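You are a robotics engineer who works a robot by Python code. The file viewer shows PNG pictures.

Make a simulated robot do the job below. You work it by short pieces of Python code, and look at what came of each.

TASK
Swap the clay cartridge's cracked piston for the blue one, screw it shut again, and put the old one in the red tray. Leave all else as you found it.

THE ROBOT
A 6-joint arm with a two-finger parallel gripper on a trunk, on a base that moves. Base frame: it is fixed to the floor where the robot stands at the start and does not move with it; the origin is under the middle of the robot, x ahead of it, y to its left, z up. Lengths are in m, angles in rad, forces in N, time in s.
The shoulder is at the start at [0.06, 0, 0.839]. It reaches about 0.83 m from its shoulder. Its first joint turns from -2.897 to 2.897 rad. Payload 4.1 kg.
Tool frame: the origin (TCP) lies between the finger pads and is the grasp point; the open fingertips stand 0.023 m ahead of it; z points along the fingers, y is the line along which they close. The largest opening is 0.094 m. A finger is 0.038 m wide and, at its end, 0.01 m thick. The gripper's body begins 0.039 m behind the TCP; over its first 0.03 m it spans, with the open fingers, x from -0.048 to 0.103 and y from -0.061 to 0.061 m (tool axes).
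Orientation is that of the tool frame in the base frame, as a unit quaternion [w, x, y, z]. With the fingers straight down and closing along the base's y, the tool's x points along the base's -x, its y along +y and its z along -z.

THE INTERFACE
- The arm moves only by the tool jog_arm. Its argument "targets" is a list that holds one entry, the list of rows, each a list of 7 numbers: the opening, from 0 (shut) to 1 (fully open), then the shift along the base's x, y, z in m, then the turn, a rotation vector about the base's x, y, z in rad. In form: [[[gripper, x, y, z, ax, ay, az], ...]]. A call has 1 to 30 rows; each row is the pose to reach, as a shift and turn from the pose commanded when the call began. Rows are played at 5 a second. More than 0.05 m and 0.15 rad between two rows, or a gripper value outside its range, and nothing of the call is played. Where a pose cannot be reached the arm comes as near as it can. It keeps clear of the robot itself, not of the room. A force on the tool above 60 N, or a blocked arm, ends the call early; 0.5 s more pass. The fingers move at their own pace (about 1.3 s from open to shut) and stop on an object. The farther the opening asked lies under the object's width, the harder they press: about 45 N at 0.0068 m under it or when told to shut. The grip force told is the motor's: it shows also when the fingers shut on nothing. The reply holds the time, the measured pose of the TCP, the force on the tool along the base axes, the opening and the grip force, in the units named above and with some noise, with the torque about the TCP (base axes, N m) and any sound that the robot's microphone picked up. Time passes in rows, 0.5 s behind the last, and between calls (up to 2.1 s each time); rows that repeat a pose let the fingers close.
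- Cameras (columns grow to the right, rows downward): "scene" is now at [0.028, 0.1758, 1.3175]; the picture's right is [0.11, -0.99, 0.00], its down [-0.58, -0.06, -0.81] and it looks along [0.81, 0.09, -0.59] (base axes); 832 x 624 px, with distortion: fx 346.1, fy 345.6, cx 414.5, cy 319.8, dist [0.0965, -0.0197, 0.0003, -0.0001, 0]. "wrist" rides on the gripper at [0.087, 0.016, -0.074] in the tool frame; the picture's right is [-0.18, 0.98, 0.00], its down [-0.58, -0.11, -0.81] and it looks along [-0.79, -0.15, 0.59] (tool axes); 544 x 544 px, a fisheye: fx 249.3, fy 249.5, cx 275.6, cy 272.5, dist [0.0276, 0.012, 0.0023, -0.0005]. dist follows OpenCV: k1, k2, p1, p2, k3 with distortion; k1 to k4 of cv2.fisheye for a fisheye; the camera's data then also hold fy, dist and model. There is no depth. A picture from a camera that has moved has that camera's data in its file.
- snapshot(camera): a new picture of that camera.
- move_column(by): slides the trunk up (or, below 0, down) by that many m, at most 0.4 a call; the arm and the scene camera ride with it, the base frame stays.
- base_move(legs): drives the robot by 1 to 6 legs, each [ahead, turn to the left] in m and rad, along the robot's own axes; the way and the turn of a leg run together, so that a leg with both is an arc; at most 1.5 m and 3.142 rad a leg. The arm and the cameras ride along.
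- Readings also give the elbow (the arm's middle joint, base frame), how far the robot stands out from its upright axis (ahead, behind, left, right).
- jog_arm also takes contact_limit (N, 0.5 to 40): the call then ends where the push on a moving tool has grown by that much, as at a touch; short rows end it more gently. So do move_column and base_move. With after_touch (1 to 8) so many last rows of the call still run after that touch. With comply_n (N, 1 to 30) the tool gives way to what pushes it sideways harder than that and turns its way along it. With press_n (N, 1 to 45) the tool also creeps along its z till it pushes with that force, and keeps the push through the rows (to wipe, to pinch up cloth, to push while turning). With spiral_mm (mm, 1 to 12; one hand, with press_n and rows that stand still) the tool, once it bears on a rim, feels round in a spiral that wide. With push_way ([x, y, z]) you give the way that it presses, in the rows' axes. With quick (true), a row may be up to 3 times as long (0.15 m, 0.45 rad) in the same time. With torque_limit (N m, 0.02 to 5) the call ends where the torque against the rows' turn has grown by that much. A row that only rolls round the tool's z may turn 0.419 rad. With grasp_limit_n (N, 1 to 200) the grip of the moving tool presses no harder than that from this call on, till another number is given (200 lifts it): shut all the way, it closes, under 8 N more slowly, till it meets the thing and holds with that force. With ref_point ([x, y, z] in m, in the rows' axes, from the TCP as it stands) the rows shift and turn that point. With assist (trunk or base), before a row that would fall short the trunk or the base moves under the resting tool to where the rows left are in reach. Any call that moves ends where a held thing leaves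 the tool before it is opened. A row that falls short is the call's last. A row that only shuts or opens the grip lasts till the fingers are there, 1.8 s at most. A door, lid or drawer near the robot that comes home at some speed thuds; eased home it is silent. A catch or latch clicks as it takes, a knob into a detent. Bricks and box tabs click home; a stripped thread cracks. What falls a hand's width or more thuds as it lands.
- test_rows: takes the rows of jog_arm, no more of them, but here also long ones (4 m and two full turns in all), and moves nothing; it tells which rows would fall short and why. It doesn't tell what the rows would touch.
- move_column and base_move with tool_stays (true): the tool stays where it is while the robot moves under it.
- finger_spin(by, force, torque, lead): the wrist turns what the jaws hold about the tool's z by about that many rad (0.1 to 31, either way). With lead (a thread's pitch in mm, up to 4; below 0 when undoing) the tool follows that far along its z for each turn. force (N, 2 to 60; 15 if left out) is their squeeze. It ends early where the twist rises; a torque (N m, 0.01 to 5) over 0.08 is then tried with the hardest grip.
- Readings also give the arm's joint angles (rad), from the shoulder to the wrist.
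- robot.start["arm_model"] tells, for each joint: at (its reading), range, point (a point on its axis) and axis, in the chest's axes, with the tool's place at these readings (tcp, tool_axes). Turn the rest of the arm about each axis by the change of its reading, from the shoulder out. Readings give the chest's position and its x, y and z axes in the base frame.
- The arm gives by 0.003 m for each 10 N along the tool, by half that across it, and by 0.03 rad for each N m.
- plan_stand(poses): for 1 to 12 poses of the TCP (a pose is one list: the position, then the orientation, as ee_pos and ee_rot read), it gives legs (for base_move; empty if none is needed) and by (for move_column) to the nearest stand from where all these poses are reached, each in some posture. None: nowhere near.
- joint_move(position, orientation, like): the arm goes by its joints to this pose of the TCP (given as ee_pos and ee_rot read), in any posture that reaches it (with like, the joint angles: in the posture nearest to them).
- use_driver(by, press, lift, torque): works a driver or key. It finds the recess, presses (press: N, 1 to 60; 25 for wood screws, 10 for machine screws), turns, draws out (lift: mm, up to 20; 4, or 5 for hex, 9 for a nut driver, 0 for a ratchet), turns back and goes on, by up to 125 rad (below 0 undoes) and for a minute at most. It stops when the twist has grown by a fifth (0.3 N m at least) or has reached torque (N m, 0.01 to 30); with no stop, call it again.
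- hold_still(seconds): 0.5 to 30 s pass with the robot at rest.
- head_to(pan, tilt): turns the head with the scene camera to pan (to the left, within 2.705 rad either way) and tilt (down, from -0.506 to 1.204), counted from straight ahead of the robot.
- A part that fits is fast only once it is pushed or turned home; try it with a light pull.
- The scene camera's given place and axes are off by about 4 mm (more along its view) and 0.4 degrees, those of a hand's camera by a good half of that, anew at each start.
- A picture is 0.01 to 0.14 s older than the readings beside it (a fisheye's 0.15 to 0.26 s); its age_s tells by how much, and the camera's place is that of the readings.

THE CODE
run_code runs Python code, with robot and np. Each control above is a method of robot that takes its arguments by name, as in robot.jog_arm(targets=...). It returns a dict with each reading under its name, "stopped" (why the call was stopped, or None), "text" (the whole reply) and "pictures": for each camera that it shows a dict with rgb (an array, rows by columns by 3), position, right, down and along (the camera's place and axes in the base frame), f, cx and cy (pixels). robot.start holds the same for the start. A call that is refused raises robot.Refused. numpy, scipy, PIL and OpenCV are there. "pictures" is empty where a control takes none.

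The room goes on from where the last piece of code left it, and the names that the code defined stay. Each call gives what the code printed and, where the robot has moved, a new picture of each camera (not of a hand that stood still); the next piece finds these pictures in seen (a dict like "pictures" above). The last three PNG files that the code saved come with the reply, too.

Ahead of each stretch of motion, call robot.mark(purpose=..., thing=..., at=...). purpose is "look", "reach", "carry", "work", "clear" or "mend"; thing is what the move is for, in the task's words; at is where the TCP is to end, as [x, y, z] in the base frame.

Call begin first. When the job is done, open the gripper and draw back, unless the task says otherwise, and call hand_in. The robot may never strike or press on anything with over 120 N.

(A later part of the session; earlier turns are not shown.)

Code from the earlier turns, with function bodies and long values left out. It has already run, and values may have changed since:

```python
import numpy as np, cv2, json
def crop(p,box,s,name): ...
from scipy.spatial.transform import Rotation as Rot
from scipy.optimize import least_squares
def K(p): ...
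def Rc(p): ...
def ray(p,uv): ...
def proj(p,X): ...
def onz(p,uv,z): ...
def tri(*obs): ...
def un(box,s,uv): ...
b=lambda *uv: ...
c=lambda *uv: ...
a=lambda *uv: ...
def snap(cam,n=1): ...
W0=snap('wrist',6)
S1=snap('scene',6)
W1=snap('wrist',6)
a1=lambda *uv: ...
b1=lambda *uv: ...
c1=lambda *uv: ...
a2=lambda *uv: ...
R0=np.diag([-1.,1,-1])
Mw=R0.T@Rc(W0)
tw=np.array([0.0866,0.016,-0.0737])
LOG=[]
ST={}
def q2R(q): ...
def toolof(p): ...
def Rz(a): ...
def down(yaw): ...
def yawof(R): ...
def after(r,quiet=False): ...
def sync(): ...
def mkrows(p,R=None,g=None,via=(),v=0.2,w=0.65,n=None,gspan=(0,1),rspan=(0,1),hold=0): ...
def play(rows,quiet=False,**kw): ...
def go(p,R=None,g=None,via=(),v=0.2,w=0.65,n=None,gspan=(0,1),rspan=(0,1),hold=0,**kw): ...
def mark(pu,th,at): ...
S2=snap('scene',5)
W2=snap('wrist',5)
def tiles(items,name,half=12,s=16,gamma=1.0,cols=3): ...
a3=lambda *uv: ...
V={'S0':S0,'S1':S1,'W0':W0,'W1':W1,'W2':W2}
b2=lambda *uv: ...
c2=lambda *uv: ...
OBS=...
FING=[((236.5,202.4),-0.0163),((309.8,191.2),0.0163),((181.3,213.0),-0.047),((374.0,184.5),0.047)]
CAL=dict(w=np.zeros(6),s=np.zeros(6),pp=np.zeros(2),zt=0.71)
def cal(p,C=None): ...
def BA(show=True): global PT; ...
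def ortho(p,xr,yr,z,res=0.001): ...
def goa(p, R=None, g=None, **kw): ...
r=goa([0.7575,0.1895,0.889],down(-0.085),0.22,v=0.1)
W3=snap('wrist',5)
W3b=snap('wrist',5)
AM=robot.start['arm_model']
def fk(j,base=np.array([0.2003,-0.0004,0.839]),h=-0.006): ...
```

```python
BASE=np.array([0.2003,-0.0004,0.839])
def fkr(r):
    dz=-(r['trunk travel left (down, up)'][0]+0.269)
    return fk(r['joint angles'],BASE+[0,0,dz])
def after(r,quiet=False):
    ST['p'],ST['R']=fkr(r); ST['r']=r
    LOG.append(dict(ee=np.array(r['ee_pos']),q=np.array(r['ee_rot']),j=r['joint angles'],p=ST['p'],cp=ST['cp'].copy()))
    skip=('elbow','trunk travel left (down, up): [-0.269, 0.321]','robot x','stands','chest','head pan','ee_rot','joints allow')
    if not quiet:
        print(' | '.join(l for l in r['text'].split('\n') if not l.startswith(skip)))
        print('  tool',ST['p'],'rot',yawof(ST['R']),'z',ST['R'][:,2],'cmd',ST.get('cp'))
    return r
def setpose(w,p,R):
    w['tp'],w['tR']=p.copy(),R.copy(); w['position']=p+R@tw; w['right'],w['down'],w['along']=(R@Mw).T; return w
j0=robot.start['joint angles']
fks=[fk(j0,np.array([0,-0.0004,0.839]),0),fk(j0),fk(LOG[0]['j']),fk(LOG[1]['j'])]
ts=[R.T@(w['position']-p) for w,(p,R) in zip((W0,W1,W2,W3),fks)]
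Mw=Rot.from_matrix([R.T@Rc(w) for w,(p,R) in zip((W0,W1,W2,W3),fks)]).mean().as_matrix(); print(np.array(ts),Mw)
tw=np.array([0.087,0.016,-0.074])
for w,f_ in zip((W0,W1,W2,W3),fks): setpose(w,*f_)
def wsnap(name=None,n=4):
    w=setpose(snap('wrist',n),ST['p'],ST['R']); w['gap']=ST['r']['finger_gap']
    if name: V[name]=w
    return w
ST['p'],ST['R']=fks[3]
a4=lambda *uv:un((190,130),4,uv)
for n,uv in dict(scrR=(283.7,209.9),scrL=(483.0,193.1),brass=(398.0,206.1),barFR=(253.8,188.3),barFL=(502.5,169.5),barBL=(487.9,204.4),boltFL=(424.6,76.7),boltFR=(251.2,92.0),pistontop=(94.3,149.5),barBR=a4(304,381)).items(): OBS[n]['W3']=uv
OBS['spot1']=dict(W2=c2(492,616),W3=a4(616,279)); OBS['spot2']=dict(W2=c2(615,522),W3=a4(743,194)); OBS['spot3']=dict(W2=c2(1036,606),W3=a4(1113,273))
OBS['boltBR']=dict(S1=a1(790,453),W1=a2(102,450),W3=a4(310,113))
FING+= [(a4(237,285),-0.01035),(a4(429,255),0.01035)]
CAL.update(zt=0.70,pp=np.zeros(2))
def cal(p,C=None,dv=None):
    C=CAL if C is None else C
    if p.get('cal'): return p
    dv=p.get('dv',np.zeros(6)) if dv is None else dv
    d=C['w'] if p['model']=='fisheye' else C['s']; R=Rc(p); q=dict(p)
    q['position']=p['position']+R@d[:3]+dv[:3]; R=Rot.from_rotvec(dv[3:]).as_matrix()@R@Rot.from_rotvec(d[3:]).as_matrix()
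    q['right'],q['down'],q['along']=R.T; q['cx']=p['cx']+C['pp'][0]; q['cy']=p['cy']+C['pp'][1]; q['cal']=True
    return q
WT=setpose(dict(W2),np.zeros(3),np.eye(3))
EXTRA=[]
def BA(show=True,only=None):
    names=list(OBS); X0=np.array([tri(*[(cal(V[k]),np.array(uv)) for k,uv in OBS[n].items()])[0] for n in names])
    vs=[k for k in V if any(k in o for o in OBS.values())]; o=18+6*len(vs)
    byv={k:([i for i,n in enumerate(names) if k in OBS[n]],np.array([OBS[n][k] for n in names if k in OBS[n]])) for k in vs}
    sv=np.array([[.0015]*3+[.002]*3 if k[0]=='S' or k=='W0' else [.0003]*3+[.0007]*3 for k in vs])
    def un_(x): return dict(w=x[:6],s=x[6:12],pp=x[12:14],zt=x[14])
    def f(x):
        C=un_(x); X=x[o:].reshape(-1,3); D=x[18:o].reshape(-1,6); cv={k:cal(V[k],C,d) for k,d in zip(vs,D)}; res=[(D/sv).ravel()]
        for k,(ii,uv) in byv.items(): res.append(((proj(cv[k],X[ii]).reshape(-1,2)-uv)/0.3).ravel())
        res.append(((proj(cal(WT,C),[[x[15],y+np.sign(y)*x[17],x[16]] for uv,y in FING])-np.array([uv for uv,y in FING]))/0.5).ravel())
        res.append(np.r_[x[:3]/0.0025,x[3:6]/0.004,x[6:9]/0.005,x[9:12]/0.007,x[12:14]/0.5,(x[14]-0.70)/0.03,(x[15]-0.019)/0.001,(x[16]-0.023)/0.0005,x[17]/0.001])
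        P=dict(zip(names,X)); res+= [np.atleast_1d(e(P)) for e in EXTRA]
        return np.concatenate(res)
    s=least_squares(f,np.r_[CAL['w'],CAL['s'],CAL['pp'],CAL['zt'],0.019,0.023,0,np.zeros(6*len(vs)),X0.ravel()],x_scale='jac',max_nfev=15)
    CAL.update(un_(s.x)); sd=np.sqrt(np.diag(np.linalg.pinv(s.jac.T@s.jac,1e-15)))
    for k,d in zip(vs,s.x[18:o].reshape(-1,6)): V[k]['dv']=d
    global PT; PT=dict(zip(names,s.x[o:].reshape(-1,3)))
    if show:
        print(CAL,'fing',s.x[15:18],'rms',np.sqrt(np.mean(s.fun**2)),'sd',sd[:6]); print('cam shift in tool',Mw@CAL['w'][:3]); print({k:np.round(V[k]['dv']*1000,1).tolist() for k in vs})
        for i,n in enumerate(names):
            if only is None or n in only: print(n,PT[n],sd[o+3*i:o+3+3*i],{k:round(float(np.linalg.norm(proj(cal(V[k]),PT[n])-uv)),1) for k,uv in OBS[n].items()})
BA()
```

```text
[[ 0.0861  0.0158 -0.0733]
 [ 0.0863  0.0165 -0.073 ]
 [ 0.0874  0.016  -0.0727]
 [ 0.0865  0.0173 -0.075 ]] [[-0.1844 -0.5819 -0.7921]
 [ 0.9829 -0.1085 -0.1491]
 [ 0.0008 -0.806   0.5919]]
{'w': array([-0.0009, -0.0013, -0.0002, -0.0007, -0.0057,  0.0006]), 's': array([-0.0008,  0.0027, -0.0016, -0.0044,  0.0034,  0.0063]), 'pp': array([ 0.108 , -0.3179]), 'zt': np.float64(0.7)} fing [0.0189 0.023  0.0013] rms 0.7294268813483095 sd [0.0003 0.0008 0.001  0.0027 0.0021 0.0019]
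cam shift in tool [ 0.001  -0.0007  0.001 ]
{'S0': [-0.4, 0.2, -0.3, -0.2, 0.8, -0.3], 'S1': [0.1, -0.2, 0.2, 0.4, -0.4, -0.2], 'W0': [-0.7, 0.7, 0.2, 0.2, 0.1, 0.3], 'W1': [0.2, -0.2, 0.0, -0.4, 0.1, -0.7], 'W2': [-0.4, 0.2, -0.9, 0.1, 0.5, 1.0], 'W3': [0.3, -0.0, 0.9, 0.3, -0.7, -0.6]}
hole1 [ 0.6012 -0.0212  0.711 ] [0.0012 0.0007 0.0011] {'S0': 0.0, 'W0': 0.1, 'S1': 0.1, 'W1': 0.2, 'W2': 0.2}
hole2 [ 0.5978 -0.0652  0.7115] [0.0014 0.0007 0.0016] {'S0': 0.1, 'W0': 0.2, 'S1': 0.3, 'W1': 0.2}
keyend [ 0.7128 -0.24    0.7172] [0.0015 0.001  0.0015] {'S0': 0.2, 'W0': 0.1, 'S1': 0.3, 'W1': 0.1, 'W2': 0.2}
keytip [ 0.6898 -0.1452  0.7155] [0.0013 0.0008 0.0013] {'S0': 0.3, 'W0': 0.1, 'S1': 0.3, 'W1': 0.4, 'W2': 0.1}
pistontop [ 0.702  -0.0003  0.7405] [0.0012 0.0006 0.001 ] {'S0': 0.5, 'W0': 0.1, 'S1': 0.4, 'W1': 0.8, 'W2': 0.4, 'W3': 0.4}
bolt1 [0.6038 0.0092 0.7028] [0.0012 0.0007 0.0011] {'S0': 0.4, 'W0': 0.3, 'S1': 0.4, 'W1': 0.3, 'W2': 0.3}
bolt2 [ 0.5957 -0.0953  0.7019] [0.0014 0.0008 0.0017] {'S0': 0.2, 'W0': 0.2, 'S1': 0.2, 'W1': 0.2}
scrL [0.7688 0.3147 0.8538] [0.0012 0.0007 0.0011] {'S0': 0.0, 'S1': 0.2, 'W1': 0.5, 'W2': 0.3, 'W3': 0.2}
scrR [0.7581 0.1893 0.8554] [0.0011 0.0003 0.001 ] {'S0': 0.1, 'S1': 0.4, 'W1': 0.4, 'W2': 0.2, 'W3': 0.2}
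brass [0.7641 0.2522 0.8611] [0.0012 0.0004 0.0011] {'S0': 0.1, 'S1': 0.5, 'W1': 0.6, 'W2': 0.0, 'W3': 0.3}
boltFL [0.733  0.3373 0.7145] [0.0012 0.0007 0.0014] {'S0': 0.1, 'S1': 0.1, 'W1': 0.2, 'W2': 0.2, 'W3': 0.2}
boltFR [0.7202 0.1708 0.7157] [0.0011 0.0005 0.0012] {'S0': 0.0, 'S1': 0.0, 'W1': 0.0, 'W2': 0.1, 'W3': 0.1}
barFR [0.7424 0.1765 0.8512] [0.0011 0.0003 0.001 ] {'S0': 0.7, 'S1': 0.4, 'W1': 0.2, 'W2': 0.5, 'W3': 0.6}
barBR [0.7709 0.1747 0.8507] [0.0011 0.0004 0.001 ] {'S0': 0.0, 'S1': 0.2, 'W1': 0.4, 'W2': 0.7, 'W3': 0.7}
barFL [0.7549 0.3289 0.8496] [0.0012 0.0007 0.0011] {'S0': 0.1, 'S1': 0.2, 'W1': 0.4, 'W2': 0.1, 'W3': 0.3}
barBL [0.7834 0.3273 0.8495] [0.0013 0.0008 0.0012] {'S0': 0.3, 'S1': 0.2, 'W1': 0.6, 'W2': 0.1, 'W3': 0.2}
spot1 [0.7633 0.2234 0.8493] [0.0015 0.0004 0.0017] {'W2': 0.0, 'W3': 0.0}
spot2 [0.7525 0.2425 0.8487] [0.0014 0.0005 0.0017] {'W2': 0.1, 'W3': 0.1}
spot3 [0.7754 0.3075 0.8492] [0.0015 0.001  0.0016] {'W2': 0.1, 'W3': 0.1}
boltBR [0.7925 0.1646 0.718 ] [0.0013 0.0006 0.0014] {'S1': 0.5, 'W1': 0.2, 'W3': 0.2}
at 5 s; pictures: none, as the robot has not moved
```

```python
def rel(d,g=None,rv=(0,0,0)): return [float(x) for x in [ST['g'] if g is None else g,*d,*rv]]
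rows=[rel([0,0.0012,-0.004]),rel([0,0.002,-0.008]),rel([0,0.002,-0.0115]),rel([0,0.002,-0.0135])]+[rel([0,0.002,-0.0135-0.0007*i]) for i in range(1,9)]
c0=ST['cp'].copy()
r=play(rows,contact_limit=2.5); print(r['text'])
W4=wsnap('W4')
tiles([(W4,proj(cal(W4),PT[n])) for n in ['scrR','scrL','brass','spot1','barFL','barBL','boltFL','boltFR','pistontop']],'b.png',gamma=0.6)
```

```text
time_s: 7.9 | ee_pos: [0.7569, 0.1895, 0.8749] | ft_force: [-0.3, -0.1, 0.7] | torque: [0.02, 0.0, 0.01] | finger_gap: 0.0207 | gripper_force: 0.2 | joint angles: [-0.374, 0.555, 0.0, 1.222, -0.003, 1.367, 0.449] | stopped in row 10: the force on the tool changed by as much as was asked; the commanded pose now lies on the row's line, as far along as the tool got
  tool [0.7568 0.1901 0.8748] rot [-0.0037  0.0012 -0.0804] z [-0.0013 -0.0037 -1.    ] cmd [0.757  0.1901 0.8701]
  STOP: stopped in row 10: the force on the tool changed by as much as was asked; the commanded pose now lies on the row's line, as far along as the tool got
time_s: 7.9
ee_pos: [0.7569, 0.1895, 0.8749]
ee_rot: [0.0, 0.04, 0.999, -0.002]
ft_force: [-0.3, -0.1, 0.7]
torque: [0.02, 0.0, 0.01]
finger_gap: 0.0207
gripper_force: 0.2
joint angles: [-0.374, 0.555, 0.0, 1.222, -0.003, 1.367, 0.449]
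elbow: [0.4399, 0.0719, 1.0845]
joints allow a turn about the tool's z of: [2.443, -3.316]
trunk travel left (down, up): [-0.269, 0.321]
robot x, y, heading: [0.1999, -0.0016, -0.008]
stands out: [0.605, 0.255, 0.286, 0.268]
chest position: [0.1999, -0.0002, 0.8385]
chest axes: [[1.0, -0.0056, 0.0], [0.0056, 1.0, -0.0001], [0.0, 0.0001, 1.0]]
head pan, tilt: [0.106, 0.627]
stopped in row 10: the force on the tool changed by as much as was asked; the commanded pose now lies on the row's line, as far along as the tool got
at 8 s; pictures: scene, wrist, b.png
```

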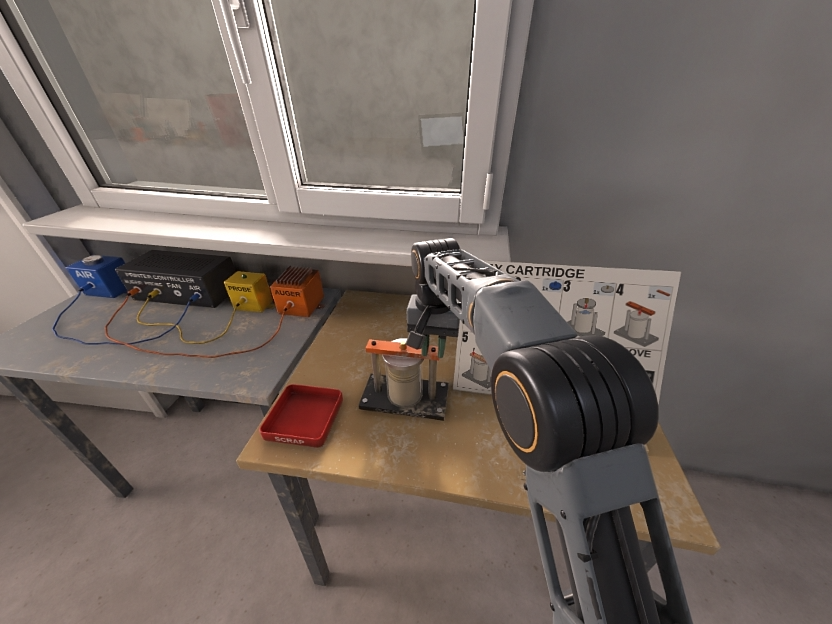

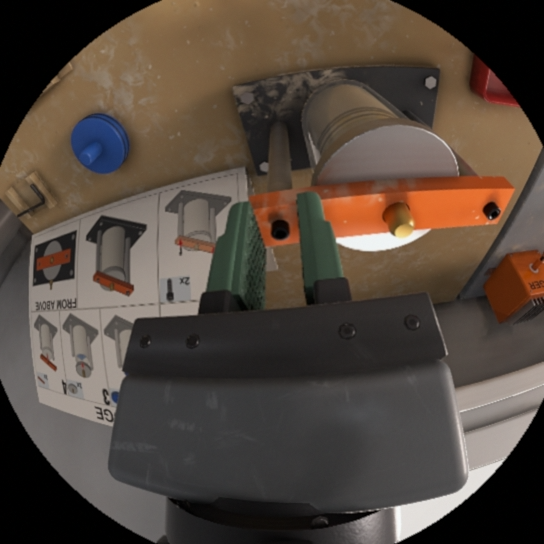

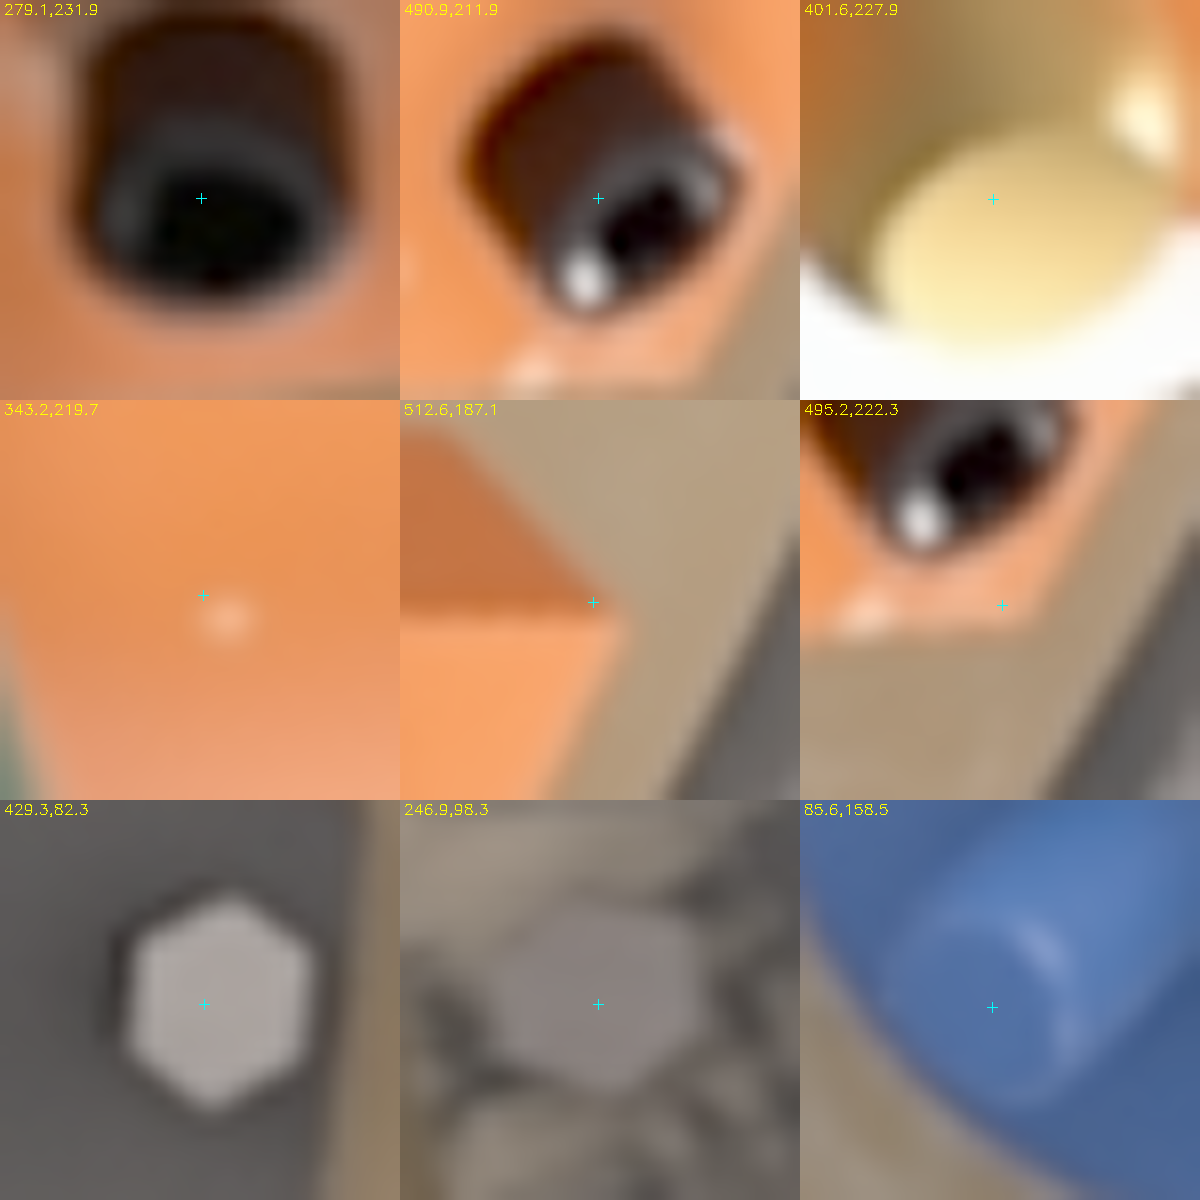

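```python
for n,uv in dict(scrR=(280.2,233.3),scrL=(493.3,213.4),brass=(403.6,230.4),spot1=(344.6,221.2),barFL=(514.9,188.1),barBL=(497.1,223.8),boltFL=(430.2,82.3),boltFR=(246.9,97.9),pistontop=(84.6,158.9)).items(): OBS[n]['W4']=uv
print(seen['wrist']['position']-W4['position'], Rot.from_matrix(Rc(seen['wrist'])@Rc(W4).T).as_rotvec())
EXTRA=[lambda P:[(P[k][2]-0.8513)/0.0006 for k in ['barFR','barBR','barFL','barBL','spot1','spot2','spot3']],lambda P:(P['scrL'][2]-P['scrR'][2])/0.0002,lambda P:(P['hole1'][2]-P['hole2'][2])/0.0002,lambda P:[(P['boltFL'][2]-P[k][2])/0.0002 for k in ('boltFR','boltBR')]]
BA()
print(ST['p']+W4['dv'][:3])
```

```text
[ 0.0009  0.0002 -0.0017] [ 0.0005 -0.0018  0.0019]
{'w': array([-0.0013, -0.0013, -0.    ,  0.0002, -0.0037,  0.0029]), 's': array([-0.0009,  0.0017, -0.0003, -0.0053,  0.0033,  0.0096]), 'pp': array([ 0.0724, -0.247 ]), 'zt': np.float64(0.7)} fing [0.019  0.023  0.0012] rms 0.7635436859089454 sd [0.0003 0.0007 0.0008 0.0026 0.002  0.0017]
cam shift in tool [ 0.001  -0.0011  0.001 ]
{'S0': [-0.3, 0.4, -0.2, 0.2, 0.6, -0.5], 'S1': [0.2, -0.3, 0.1, 0.2, -0.1, -0.2], 'W0': [-0.5, 0.7, 0.3, 0.4, 0.0, -0.1], 'W1': [0.2, -0.2, 0.0, -0.4, -0.1, -0.8], 'W2': [-0.5, 0.3, -0.7, -0.1, 0.7, 1.2], 'W3': [0.2, 0.2, 1.4, 0.4, -0.7, -0.5], 'W4': [0.1, -0.3, -0.8, 0.2, 0.0, -0.1]}
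hole1 [ 0.6012 -0.0201  0.7111] [0.0012 0.0006 0.0008] {'S0': 0.1, 'W0': 0.2, 'S1': 0.2, 'W1': 0.2, 'W2': 0.2}
hole2 [ 0.5979 -0.0641  0.7111] [0.0012 0.0006 0.0009] {'S0': 0.1, 'W0': 0.2, 'S1': 0.2, 'W1': 0.1}
keyend [ 0.7127 -0.2391  0.7161] [0.0014 0.001  0.0013] {'S0': 0.1, 'W0': 0.1, 'S1': 0.3, 'W1': 0.1, 'W2': 0.2}
keytip [ 0.6897 -0.1442  0.7149] [0.0013 0.0007 0.0011] {'S0': 0.3, 'W0': 0.1, 'S1': 0.3, 'W1': 0.4, 'W2': 0.1}
pistontop [0.7018 0.0006 0.7408] [0.0011 0.0005 0.0007] {'S0': 0.4, 'W0': 0.2, 'S1': 0.4, 'W1': 0.8, 'W2': 0.2, 'W3': 0.6, 'W4': 0.3}
bolt1 [0.6038 0.0103 0.7029] [0.0012 0.0006 0.0008] {'S0': 0.3, 'W0': 0.3, 'S1': 0.4, 'W1': 0.3, 'W2': 0.2}
bolt2 [ 0.5957 -0.0942  0.7017] [0.0014 0.0007 0.0015] {'S0': 0.3, 'W0': 0.2, 'S1': 0.2, 'W1': 0.1}
scrL [0.7675 0.3138 0.8559] [0.0011 0.0005 0.0005] {'S0': 0.1, 'S1': 0.1, 'W1': 0.5, 'W2': 0.4, 'W3': 0.1, 'W4': 0.2}
scrR [0.7579 0.1897 0.856 ] [0.001  0.0003 0.0005] {'S0': 0.0, 'S1': 0.3, 'W1': 0.3, 'W2': 0.1, 'W3': 0.2, 'W4': 0.2}
brass [0.7629 0.2519 0.8631] [0.0011 0.0004 0.0006] {'S0': 0.0, 'S1': 0.6, 'W1': 0.7, 'W2': 0.1, 'W3': 0.1, 'W4': 0.4}
boltFL [0.7322 0.3371 0.717 ] [0.0011 0.0006 0.0006] {'S0': 0.2, 'S1': 0.2, 'W1': 0.1, 'W2': 0.2, 'W3': 0.1, 'W4': 0.2}
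boltFR [0.7196 0.1715 0.717 ] [0.0011 0.0004 0.0006] {'S0': 0.0, 'S1': 0.1, 'W1': 0.1, 'W2': 0.2, 'W3': 0.2, 'W4': 0.3}
barFR [0.7422 0.1768 0.8517] [0.001  0.0003 0.0004] {'S0': 0.8, 'S1': 0.4, 'W1': 0.1, 'W2': 0.6, 'W3': 0.6}
barBR [0.7705 0.175  0.8514] [0.001  0.0003 0.0004] {'S0': 0.1, 'S1': 0.3, 'W1': 0.5, 'W2': 0.6, 'W3': 0.6}
barFL [0.7541 0.3284 0.8513] [0.0011 0.0006 0.0004] {'S0': 0.1, 'S1': 0.2, 'W1': 0.4, 'W2': 0.1, 'W3': 0.2, 'W4': 0.2}
barBL [0.7823 0.3266 0.8514] [0.0011 0.0006 0.0004] {'S0': 0.3, 'S1': 0.2, 'W1': 0.6, 'W2': 0.1, 'W3': 0.3, 'W4': 0.1}
spot1 [0.7622 0.2235 0.8511] [0.0011 0.0003 0.0005] {'W2': 0.1, 'W3': 0.0, 'W4': 0.1}
spot2 [0.7511 0.2422 0.8511] [0.001  0.0003 0.0006] {'W2': 0.2, 'W3': 0.1}
spot3 [0.7742 0.3068 0.8512] [0.0011 0.0006 0.0005] {'W2': 0.1, 'W3': 0.1}
boltBR [0.7931 0.1653 0.7171] [0.0012 0.0005 0.0007] {'S1': 0.4, 'W1': 0.4, 'W3': 0.3}
[0.7569 0.1898 0.874 ]
at 8 s; pictures: none, as the robot has not moved
```

```python
g_=lambda p:np.asarray(p['rgb'],np.float32)[170:260,340:520].mean(2)
for i in range(3):
    r=robot.hold_still(seconds=0.5); w=robot.snapshot(camera='wrist')['pictures']['wrist']
    print(r['time_s'],r['ee_pos'],r['joint angles'],r['ft_force'],r['chest position'],r['robot x, y, heading'],fkr(r)[0],toolof(w)[0],yawof(toolof(w)[1]),cv2.phaseCorrelate(g_(W4),g_(w))[0])
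print(r['text'])
```

```text
8.4 [0.757, 0.1894, 0.8749] [-0.374, 0.555, 0.0, 1.222, -0.003, 1.367, 0.449] [-0.2, 0.5, 1.2] [0.1999, -0.0002, 0.8385] [0.1999, -0.0016, -0.008] [0.7568 0.1901 0.8748] [0.7579 0.1905 0.8732] [-0.0032 -0.0008 -0.0785] (0.09133063373744221, -0.0772428460650687)
8.9 [0.757, 0.1894, 0.8749] [-0.374, 0.555, 0.0, 1.222, -0.003, 1.367, 0.449] [0.3, 0.7, 0.6] [0.1999, -0.0002, 0.8385] [0.1999, -0.0016, -0.008] [0.7568 0.1901 0.8748] [0.758  0.1905 0.8732] [-0.0033 -0.0008 -0.0786] (0.13372515976669774, -0.11703699859589989)
9.4 [0.757, 0.1894, 0.8749] [-0.374, 0.555, 0.0, 1.222, -0.003, 1.367, 0.449] [0.9, 0.2, 0.4] [0.1999, -0.0002, 0.8385] [0.1998, -0.0016, -0.008] [0.7568 0.1901 0.8748] [0.758  0.1905 0.8732] [-0.0033 -0.0008 -0.0786] (0.13097067755171565, -0.07840320340629603)
time_s: 9.4
ee_pos: [0.757, 0.1894, 0.8749]
ee_rot: [0.0, 0.04, 0.999, -0.002]
ft_force: [0.9, 0.2, 0.4]
mean force: [-0.06, 0.28, 0.46]
torque: [0.03, -0.01, 0.01]
finger_gap: 0.0207
gripper_force: 0.0
joint angles: [-0.374, 0.555, 0.0, 1.222, -0.003, 1.367, 0.449]
elbow: [0.4399, 0.0719, 1.0845]
trunk travel left (down, up): [-0.269, 0.321]
robot x, y, heading: [0.1998, -0.0016, -0.008]
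stands out: [0.605, 0.255, 0.286, 0.268]
chest position: [0.1999, -0.0002, 0.8385]
chest axes: [[1.0, -0.0057, 0.0], [0.0057, 1.0, -0.0001], [0.0, 0.0001, 1.0]]
head pan, tilt: [0.106, 0.627]
at 9 s; pictures: scene, wrist
```

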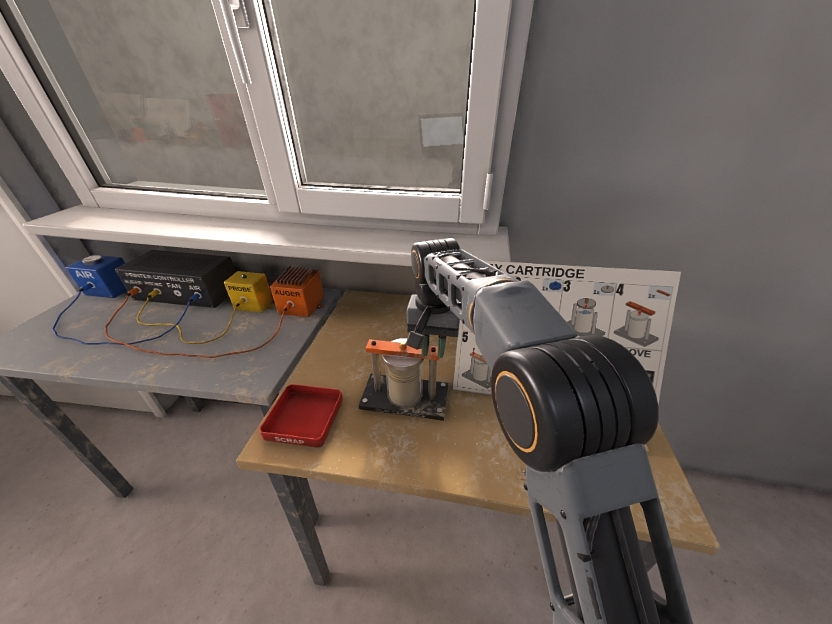

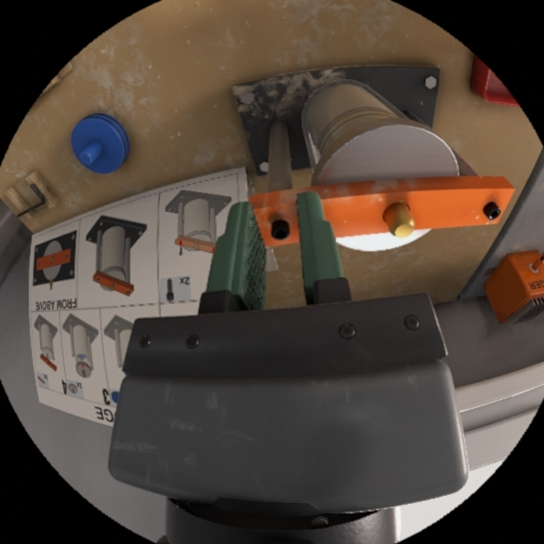

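```python
mark('work','right screw',[0.758,0.190,0.875])
d=[0.0009,0,0.0006]
r=play([rel(d,0.16),rel(d,0.0),rel(d,0.0)])
Wa=wsnap()
r=play([rel([0,0,0],0.0,[0,0,a_]) for a_ in (0.05,0.13,0.23,0.34,0.45,0.52)],torque_limit=1.2)
Wb=wsnap()
tiles([(W4,(280,230)),(Wa,(280,230)),(Wb,(280,230))],'a.png',half=24,s=10,gamma=0.5)
```

```text
time_s: 10.4 | ee_pos: [0.7569, 0.1907, 0.8753] | ft_force: [-1.5, 1.1, 0.4] | mean force: [-0.86, 1.21, 0.09] | torque: [0.0, -0.01, -0.01] | finger_gap: 0.0079 | gripper_force: 45.1 | joint angles: [-0.372, 0.562, 0.0, 1.211, -0.002, 1.372, 0.447]
  tool [0.7587 0.1898 0.8748] rot [-0.0032  0.0025 -0.0806] z [-0.0026 -0.0031 -1.    ] cmd [0.7577 0.1901 0.8754]
time_s: 12.0 | ee_pos: [0.7569, 0.1909, 0.8754] | ft_force: [0.2, 1.8, 0.8] | torque: [-0.01, 0.0, -0.03] | finger_gap: 0.0079 | gripper_force: 44.9 | joint angles: [-0.372, 0.56, 0.0, 1.213, -0.002, 1.368, -0.068]
  tool [0.7589 0.1899 0.8751] rot [-0.0019 -0.0008  0.4344] z [ 0.0011 -0.0017 -1.    ] cmd [0.7577 0.1901 0.8754]
at 12 s; pictures: scene, wrist, a.png
```

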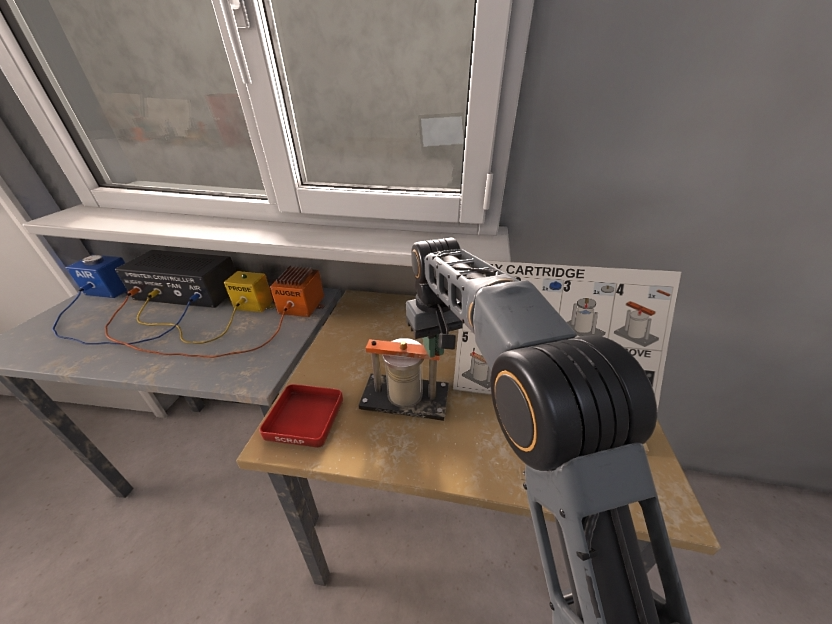

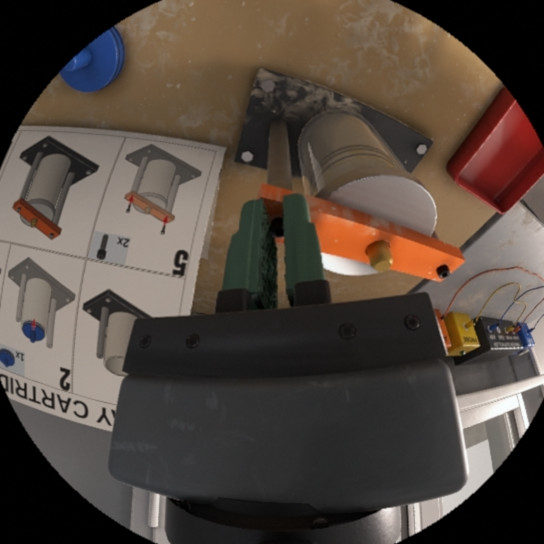

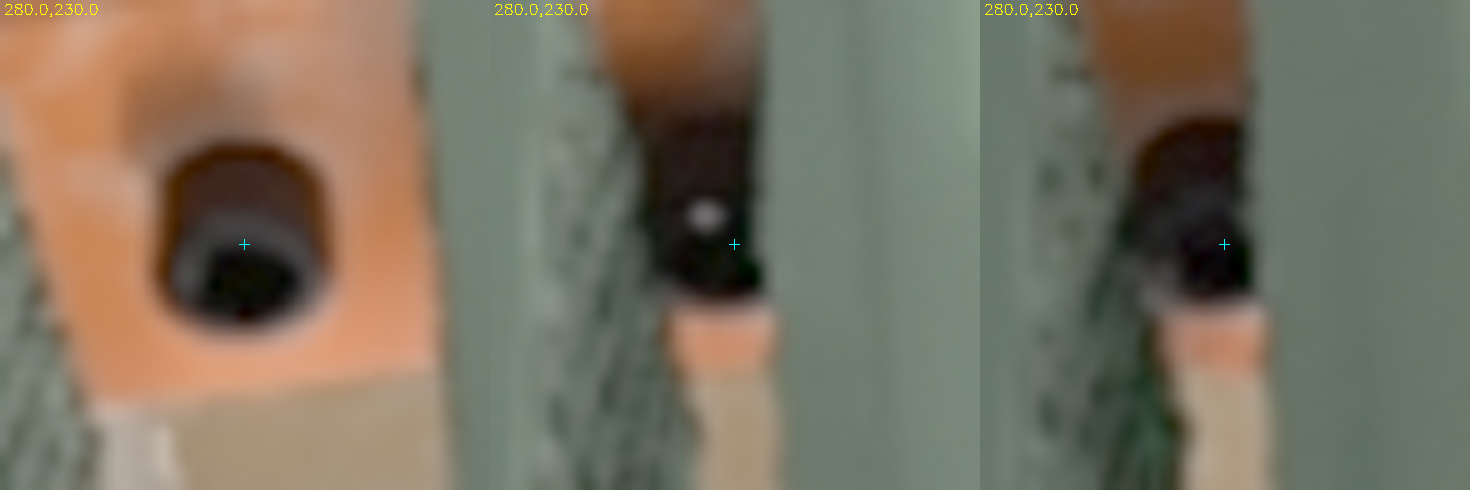

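```python
V['W5']=Wb
r=play([rel([0,0,0],0.0,[0,0,a_]) for a_ in (0.08,0.2,0.34,0.48,0.58)],torque_limit=0.12)
W6=wsnap('W6')
ns=['scrL','brass','spot1','barFL','barBL','boltFL','boltFR','boltBR']
tiles([(w,proj(cal(w),PT[n])) for w in (Wb,W6) for n in ns],'b.png',gamma=0.6,cols=4,half=10)
```

```text
time_s: 13.3 | ee_pos: [0.7566, 0.1911, 0.8755] | ft_force: [-0.1, 3.4, 1.0] | torque: [-0.01, -0.03, -0.05] | finger_gap: 0.008 | gripper_force: 44.6 | joint angles: [-0.372, 0.555, 0.0, 1.22, -0.002, 1.36, -0.653]
  tool [0.7587 0.1898 0.8755] rot [-0.003  -0.0064  1.0194] z [ 0.0067  0.0005 -1.    ] cmd [0.7577 0.1901 0.8754]
at 13 s; pictures: scene, wrist, b.png
```

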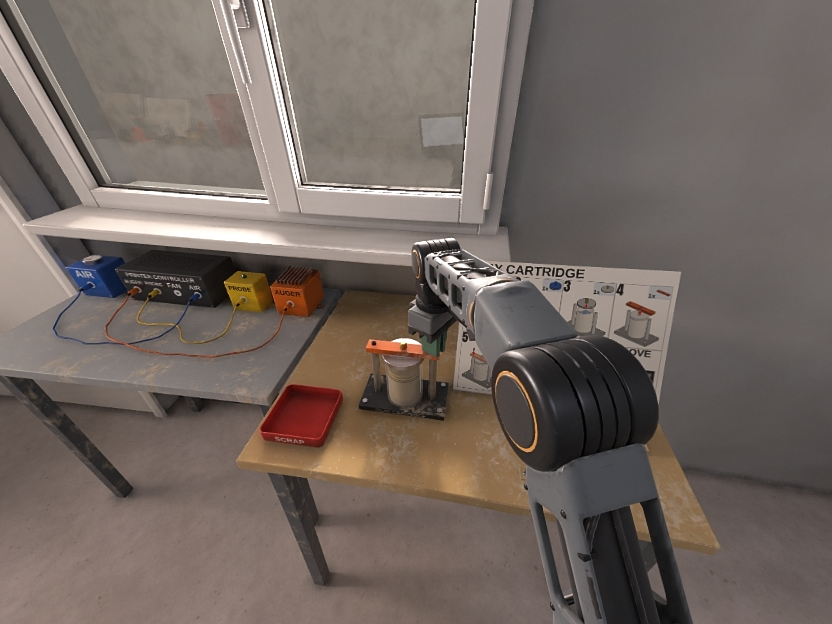

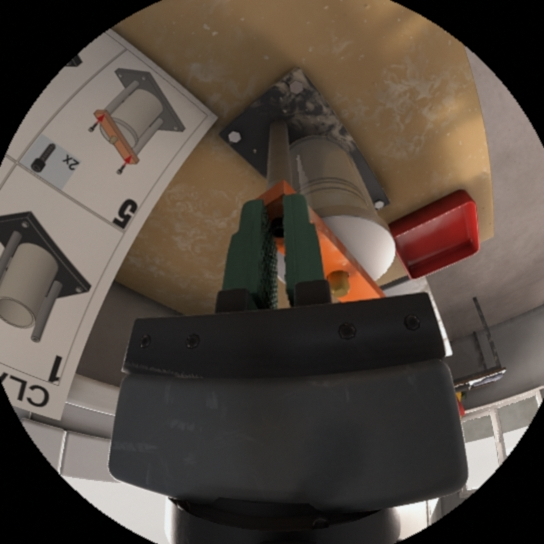

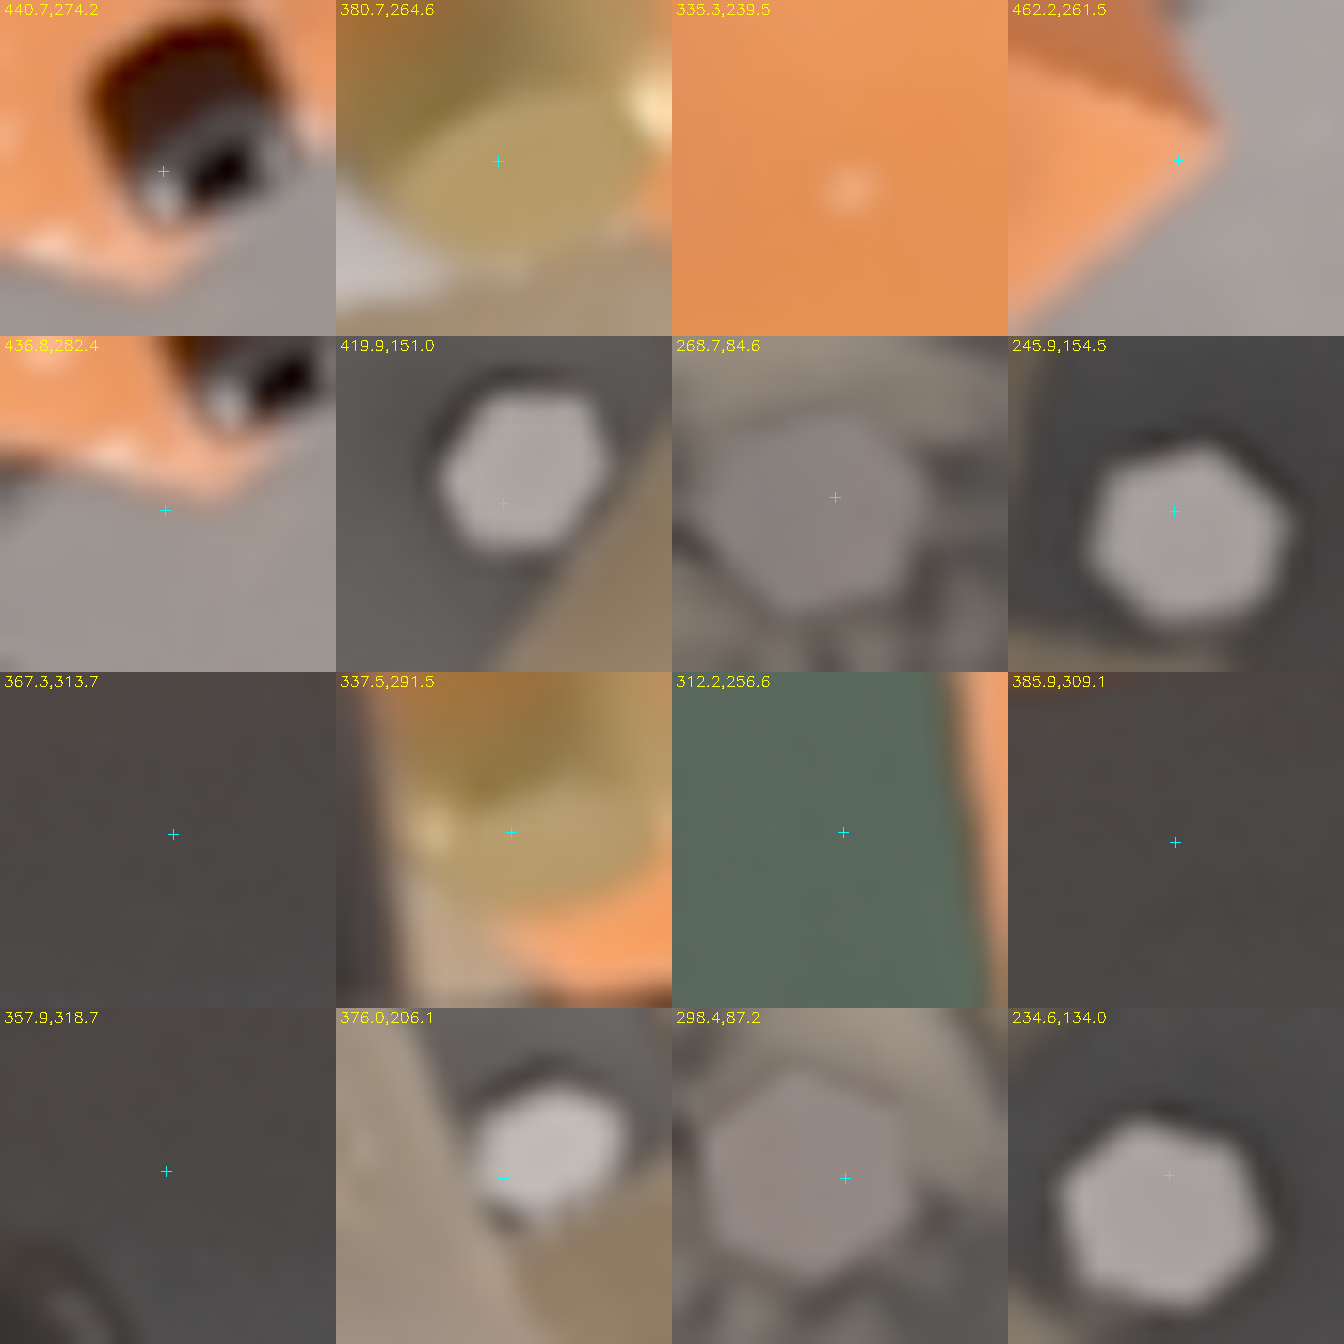

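```python
for n,uv in dict(scrL=(444.3,274.0),brass=(382.5,265.5),spot1=(335.6,241.4),barFL=(465.5,260.3),barBL=(440.0,281.9),boltFL=(421.3,148.9),boltFR=(267.3,85.5),boltBR=(246.8,156.0)).items(): OBS[n]['W5']=uv
for n,uv in dict(boltFL=(378.8,204.3),boltFR=(295.9,87.1),boltBR=(234.3,136.5)).items(): OBS[n]['W6']=uv
g=0.185
r=play([rel([0,0,0],g)]+[rel([0,0.0002,0],g,[0,0,-a_]) for a_ in (0.14,0.28,0.42,0.56,0.7,0.84,0.98,1.1)])
W7=wsnap('W7')
r=robot.finger_spin(by=-12.5,force=20,lead=-0.8); after(r); sync(); ST['g']=r['finger_gap']/0.094
W8=wsnap('W8')
tiles([(W4,(280,230)),(W7,(280,230)),(W8,(280,230))],'a.png',half=24,s=10,gamma=0.5)
```

```text
time_s: 15.9 | ee_pos: [0.7568, 0.189, 0.8751] | ft_force: [0.0, 0.5, 0.2] | torque: [0.05, 0.02, -0.02] | finger_gap: 0.0172 | gripper_force: 0.1 | joint angles: [-0.374, 0.555, 0.0, 1.222, -0.005, 1.365, 0.457]
  tool [0.7573 0.1899 0.8748] rot [-0.0047 -0.0015 -0.088 ] z [ 0.0013 -0.0048 -1.    ] cmd [0.7577 0.1903 0.8754]
time_s: 45.7 | ee_pos: [0.7581, 0.191, 0.8792] | ft_force: [0.5, 0.0, 1.0] | mean force: [-0.73, -0.23, -2.84] | torque: [-0.04, 0.02, 0.01] | finger_gap: 0.0153 | gripper_force: 0.1 | joint angles: [-0.374, 0.562, 0.0, 1.197, -0.005, 1.388, 0.499] | fingers rolled: -12.497 | strokes: 6
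  tool [0.7586 0.1904 0.8795] rot [-0.0068  0.003  -0.1301] z [-0.0034 -0.0066 -1.    ] cmd [0.7577 0.1903 0.8754]
at 46 s; pictures: scene, wrist, a.png
```

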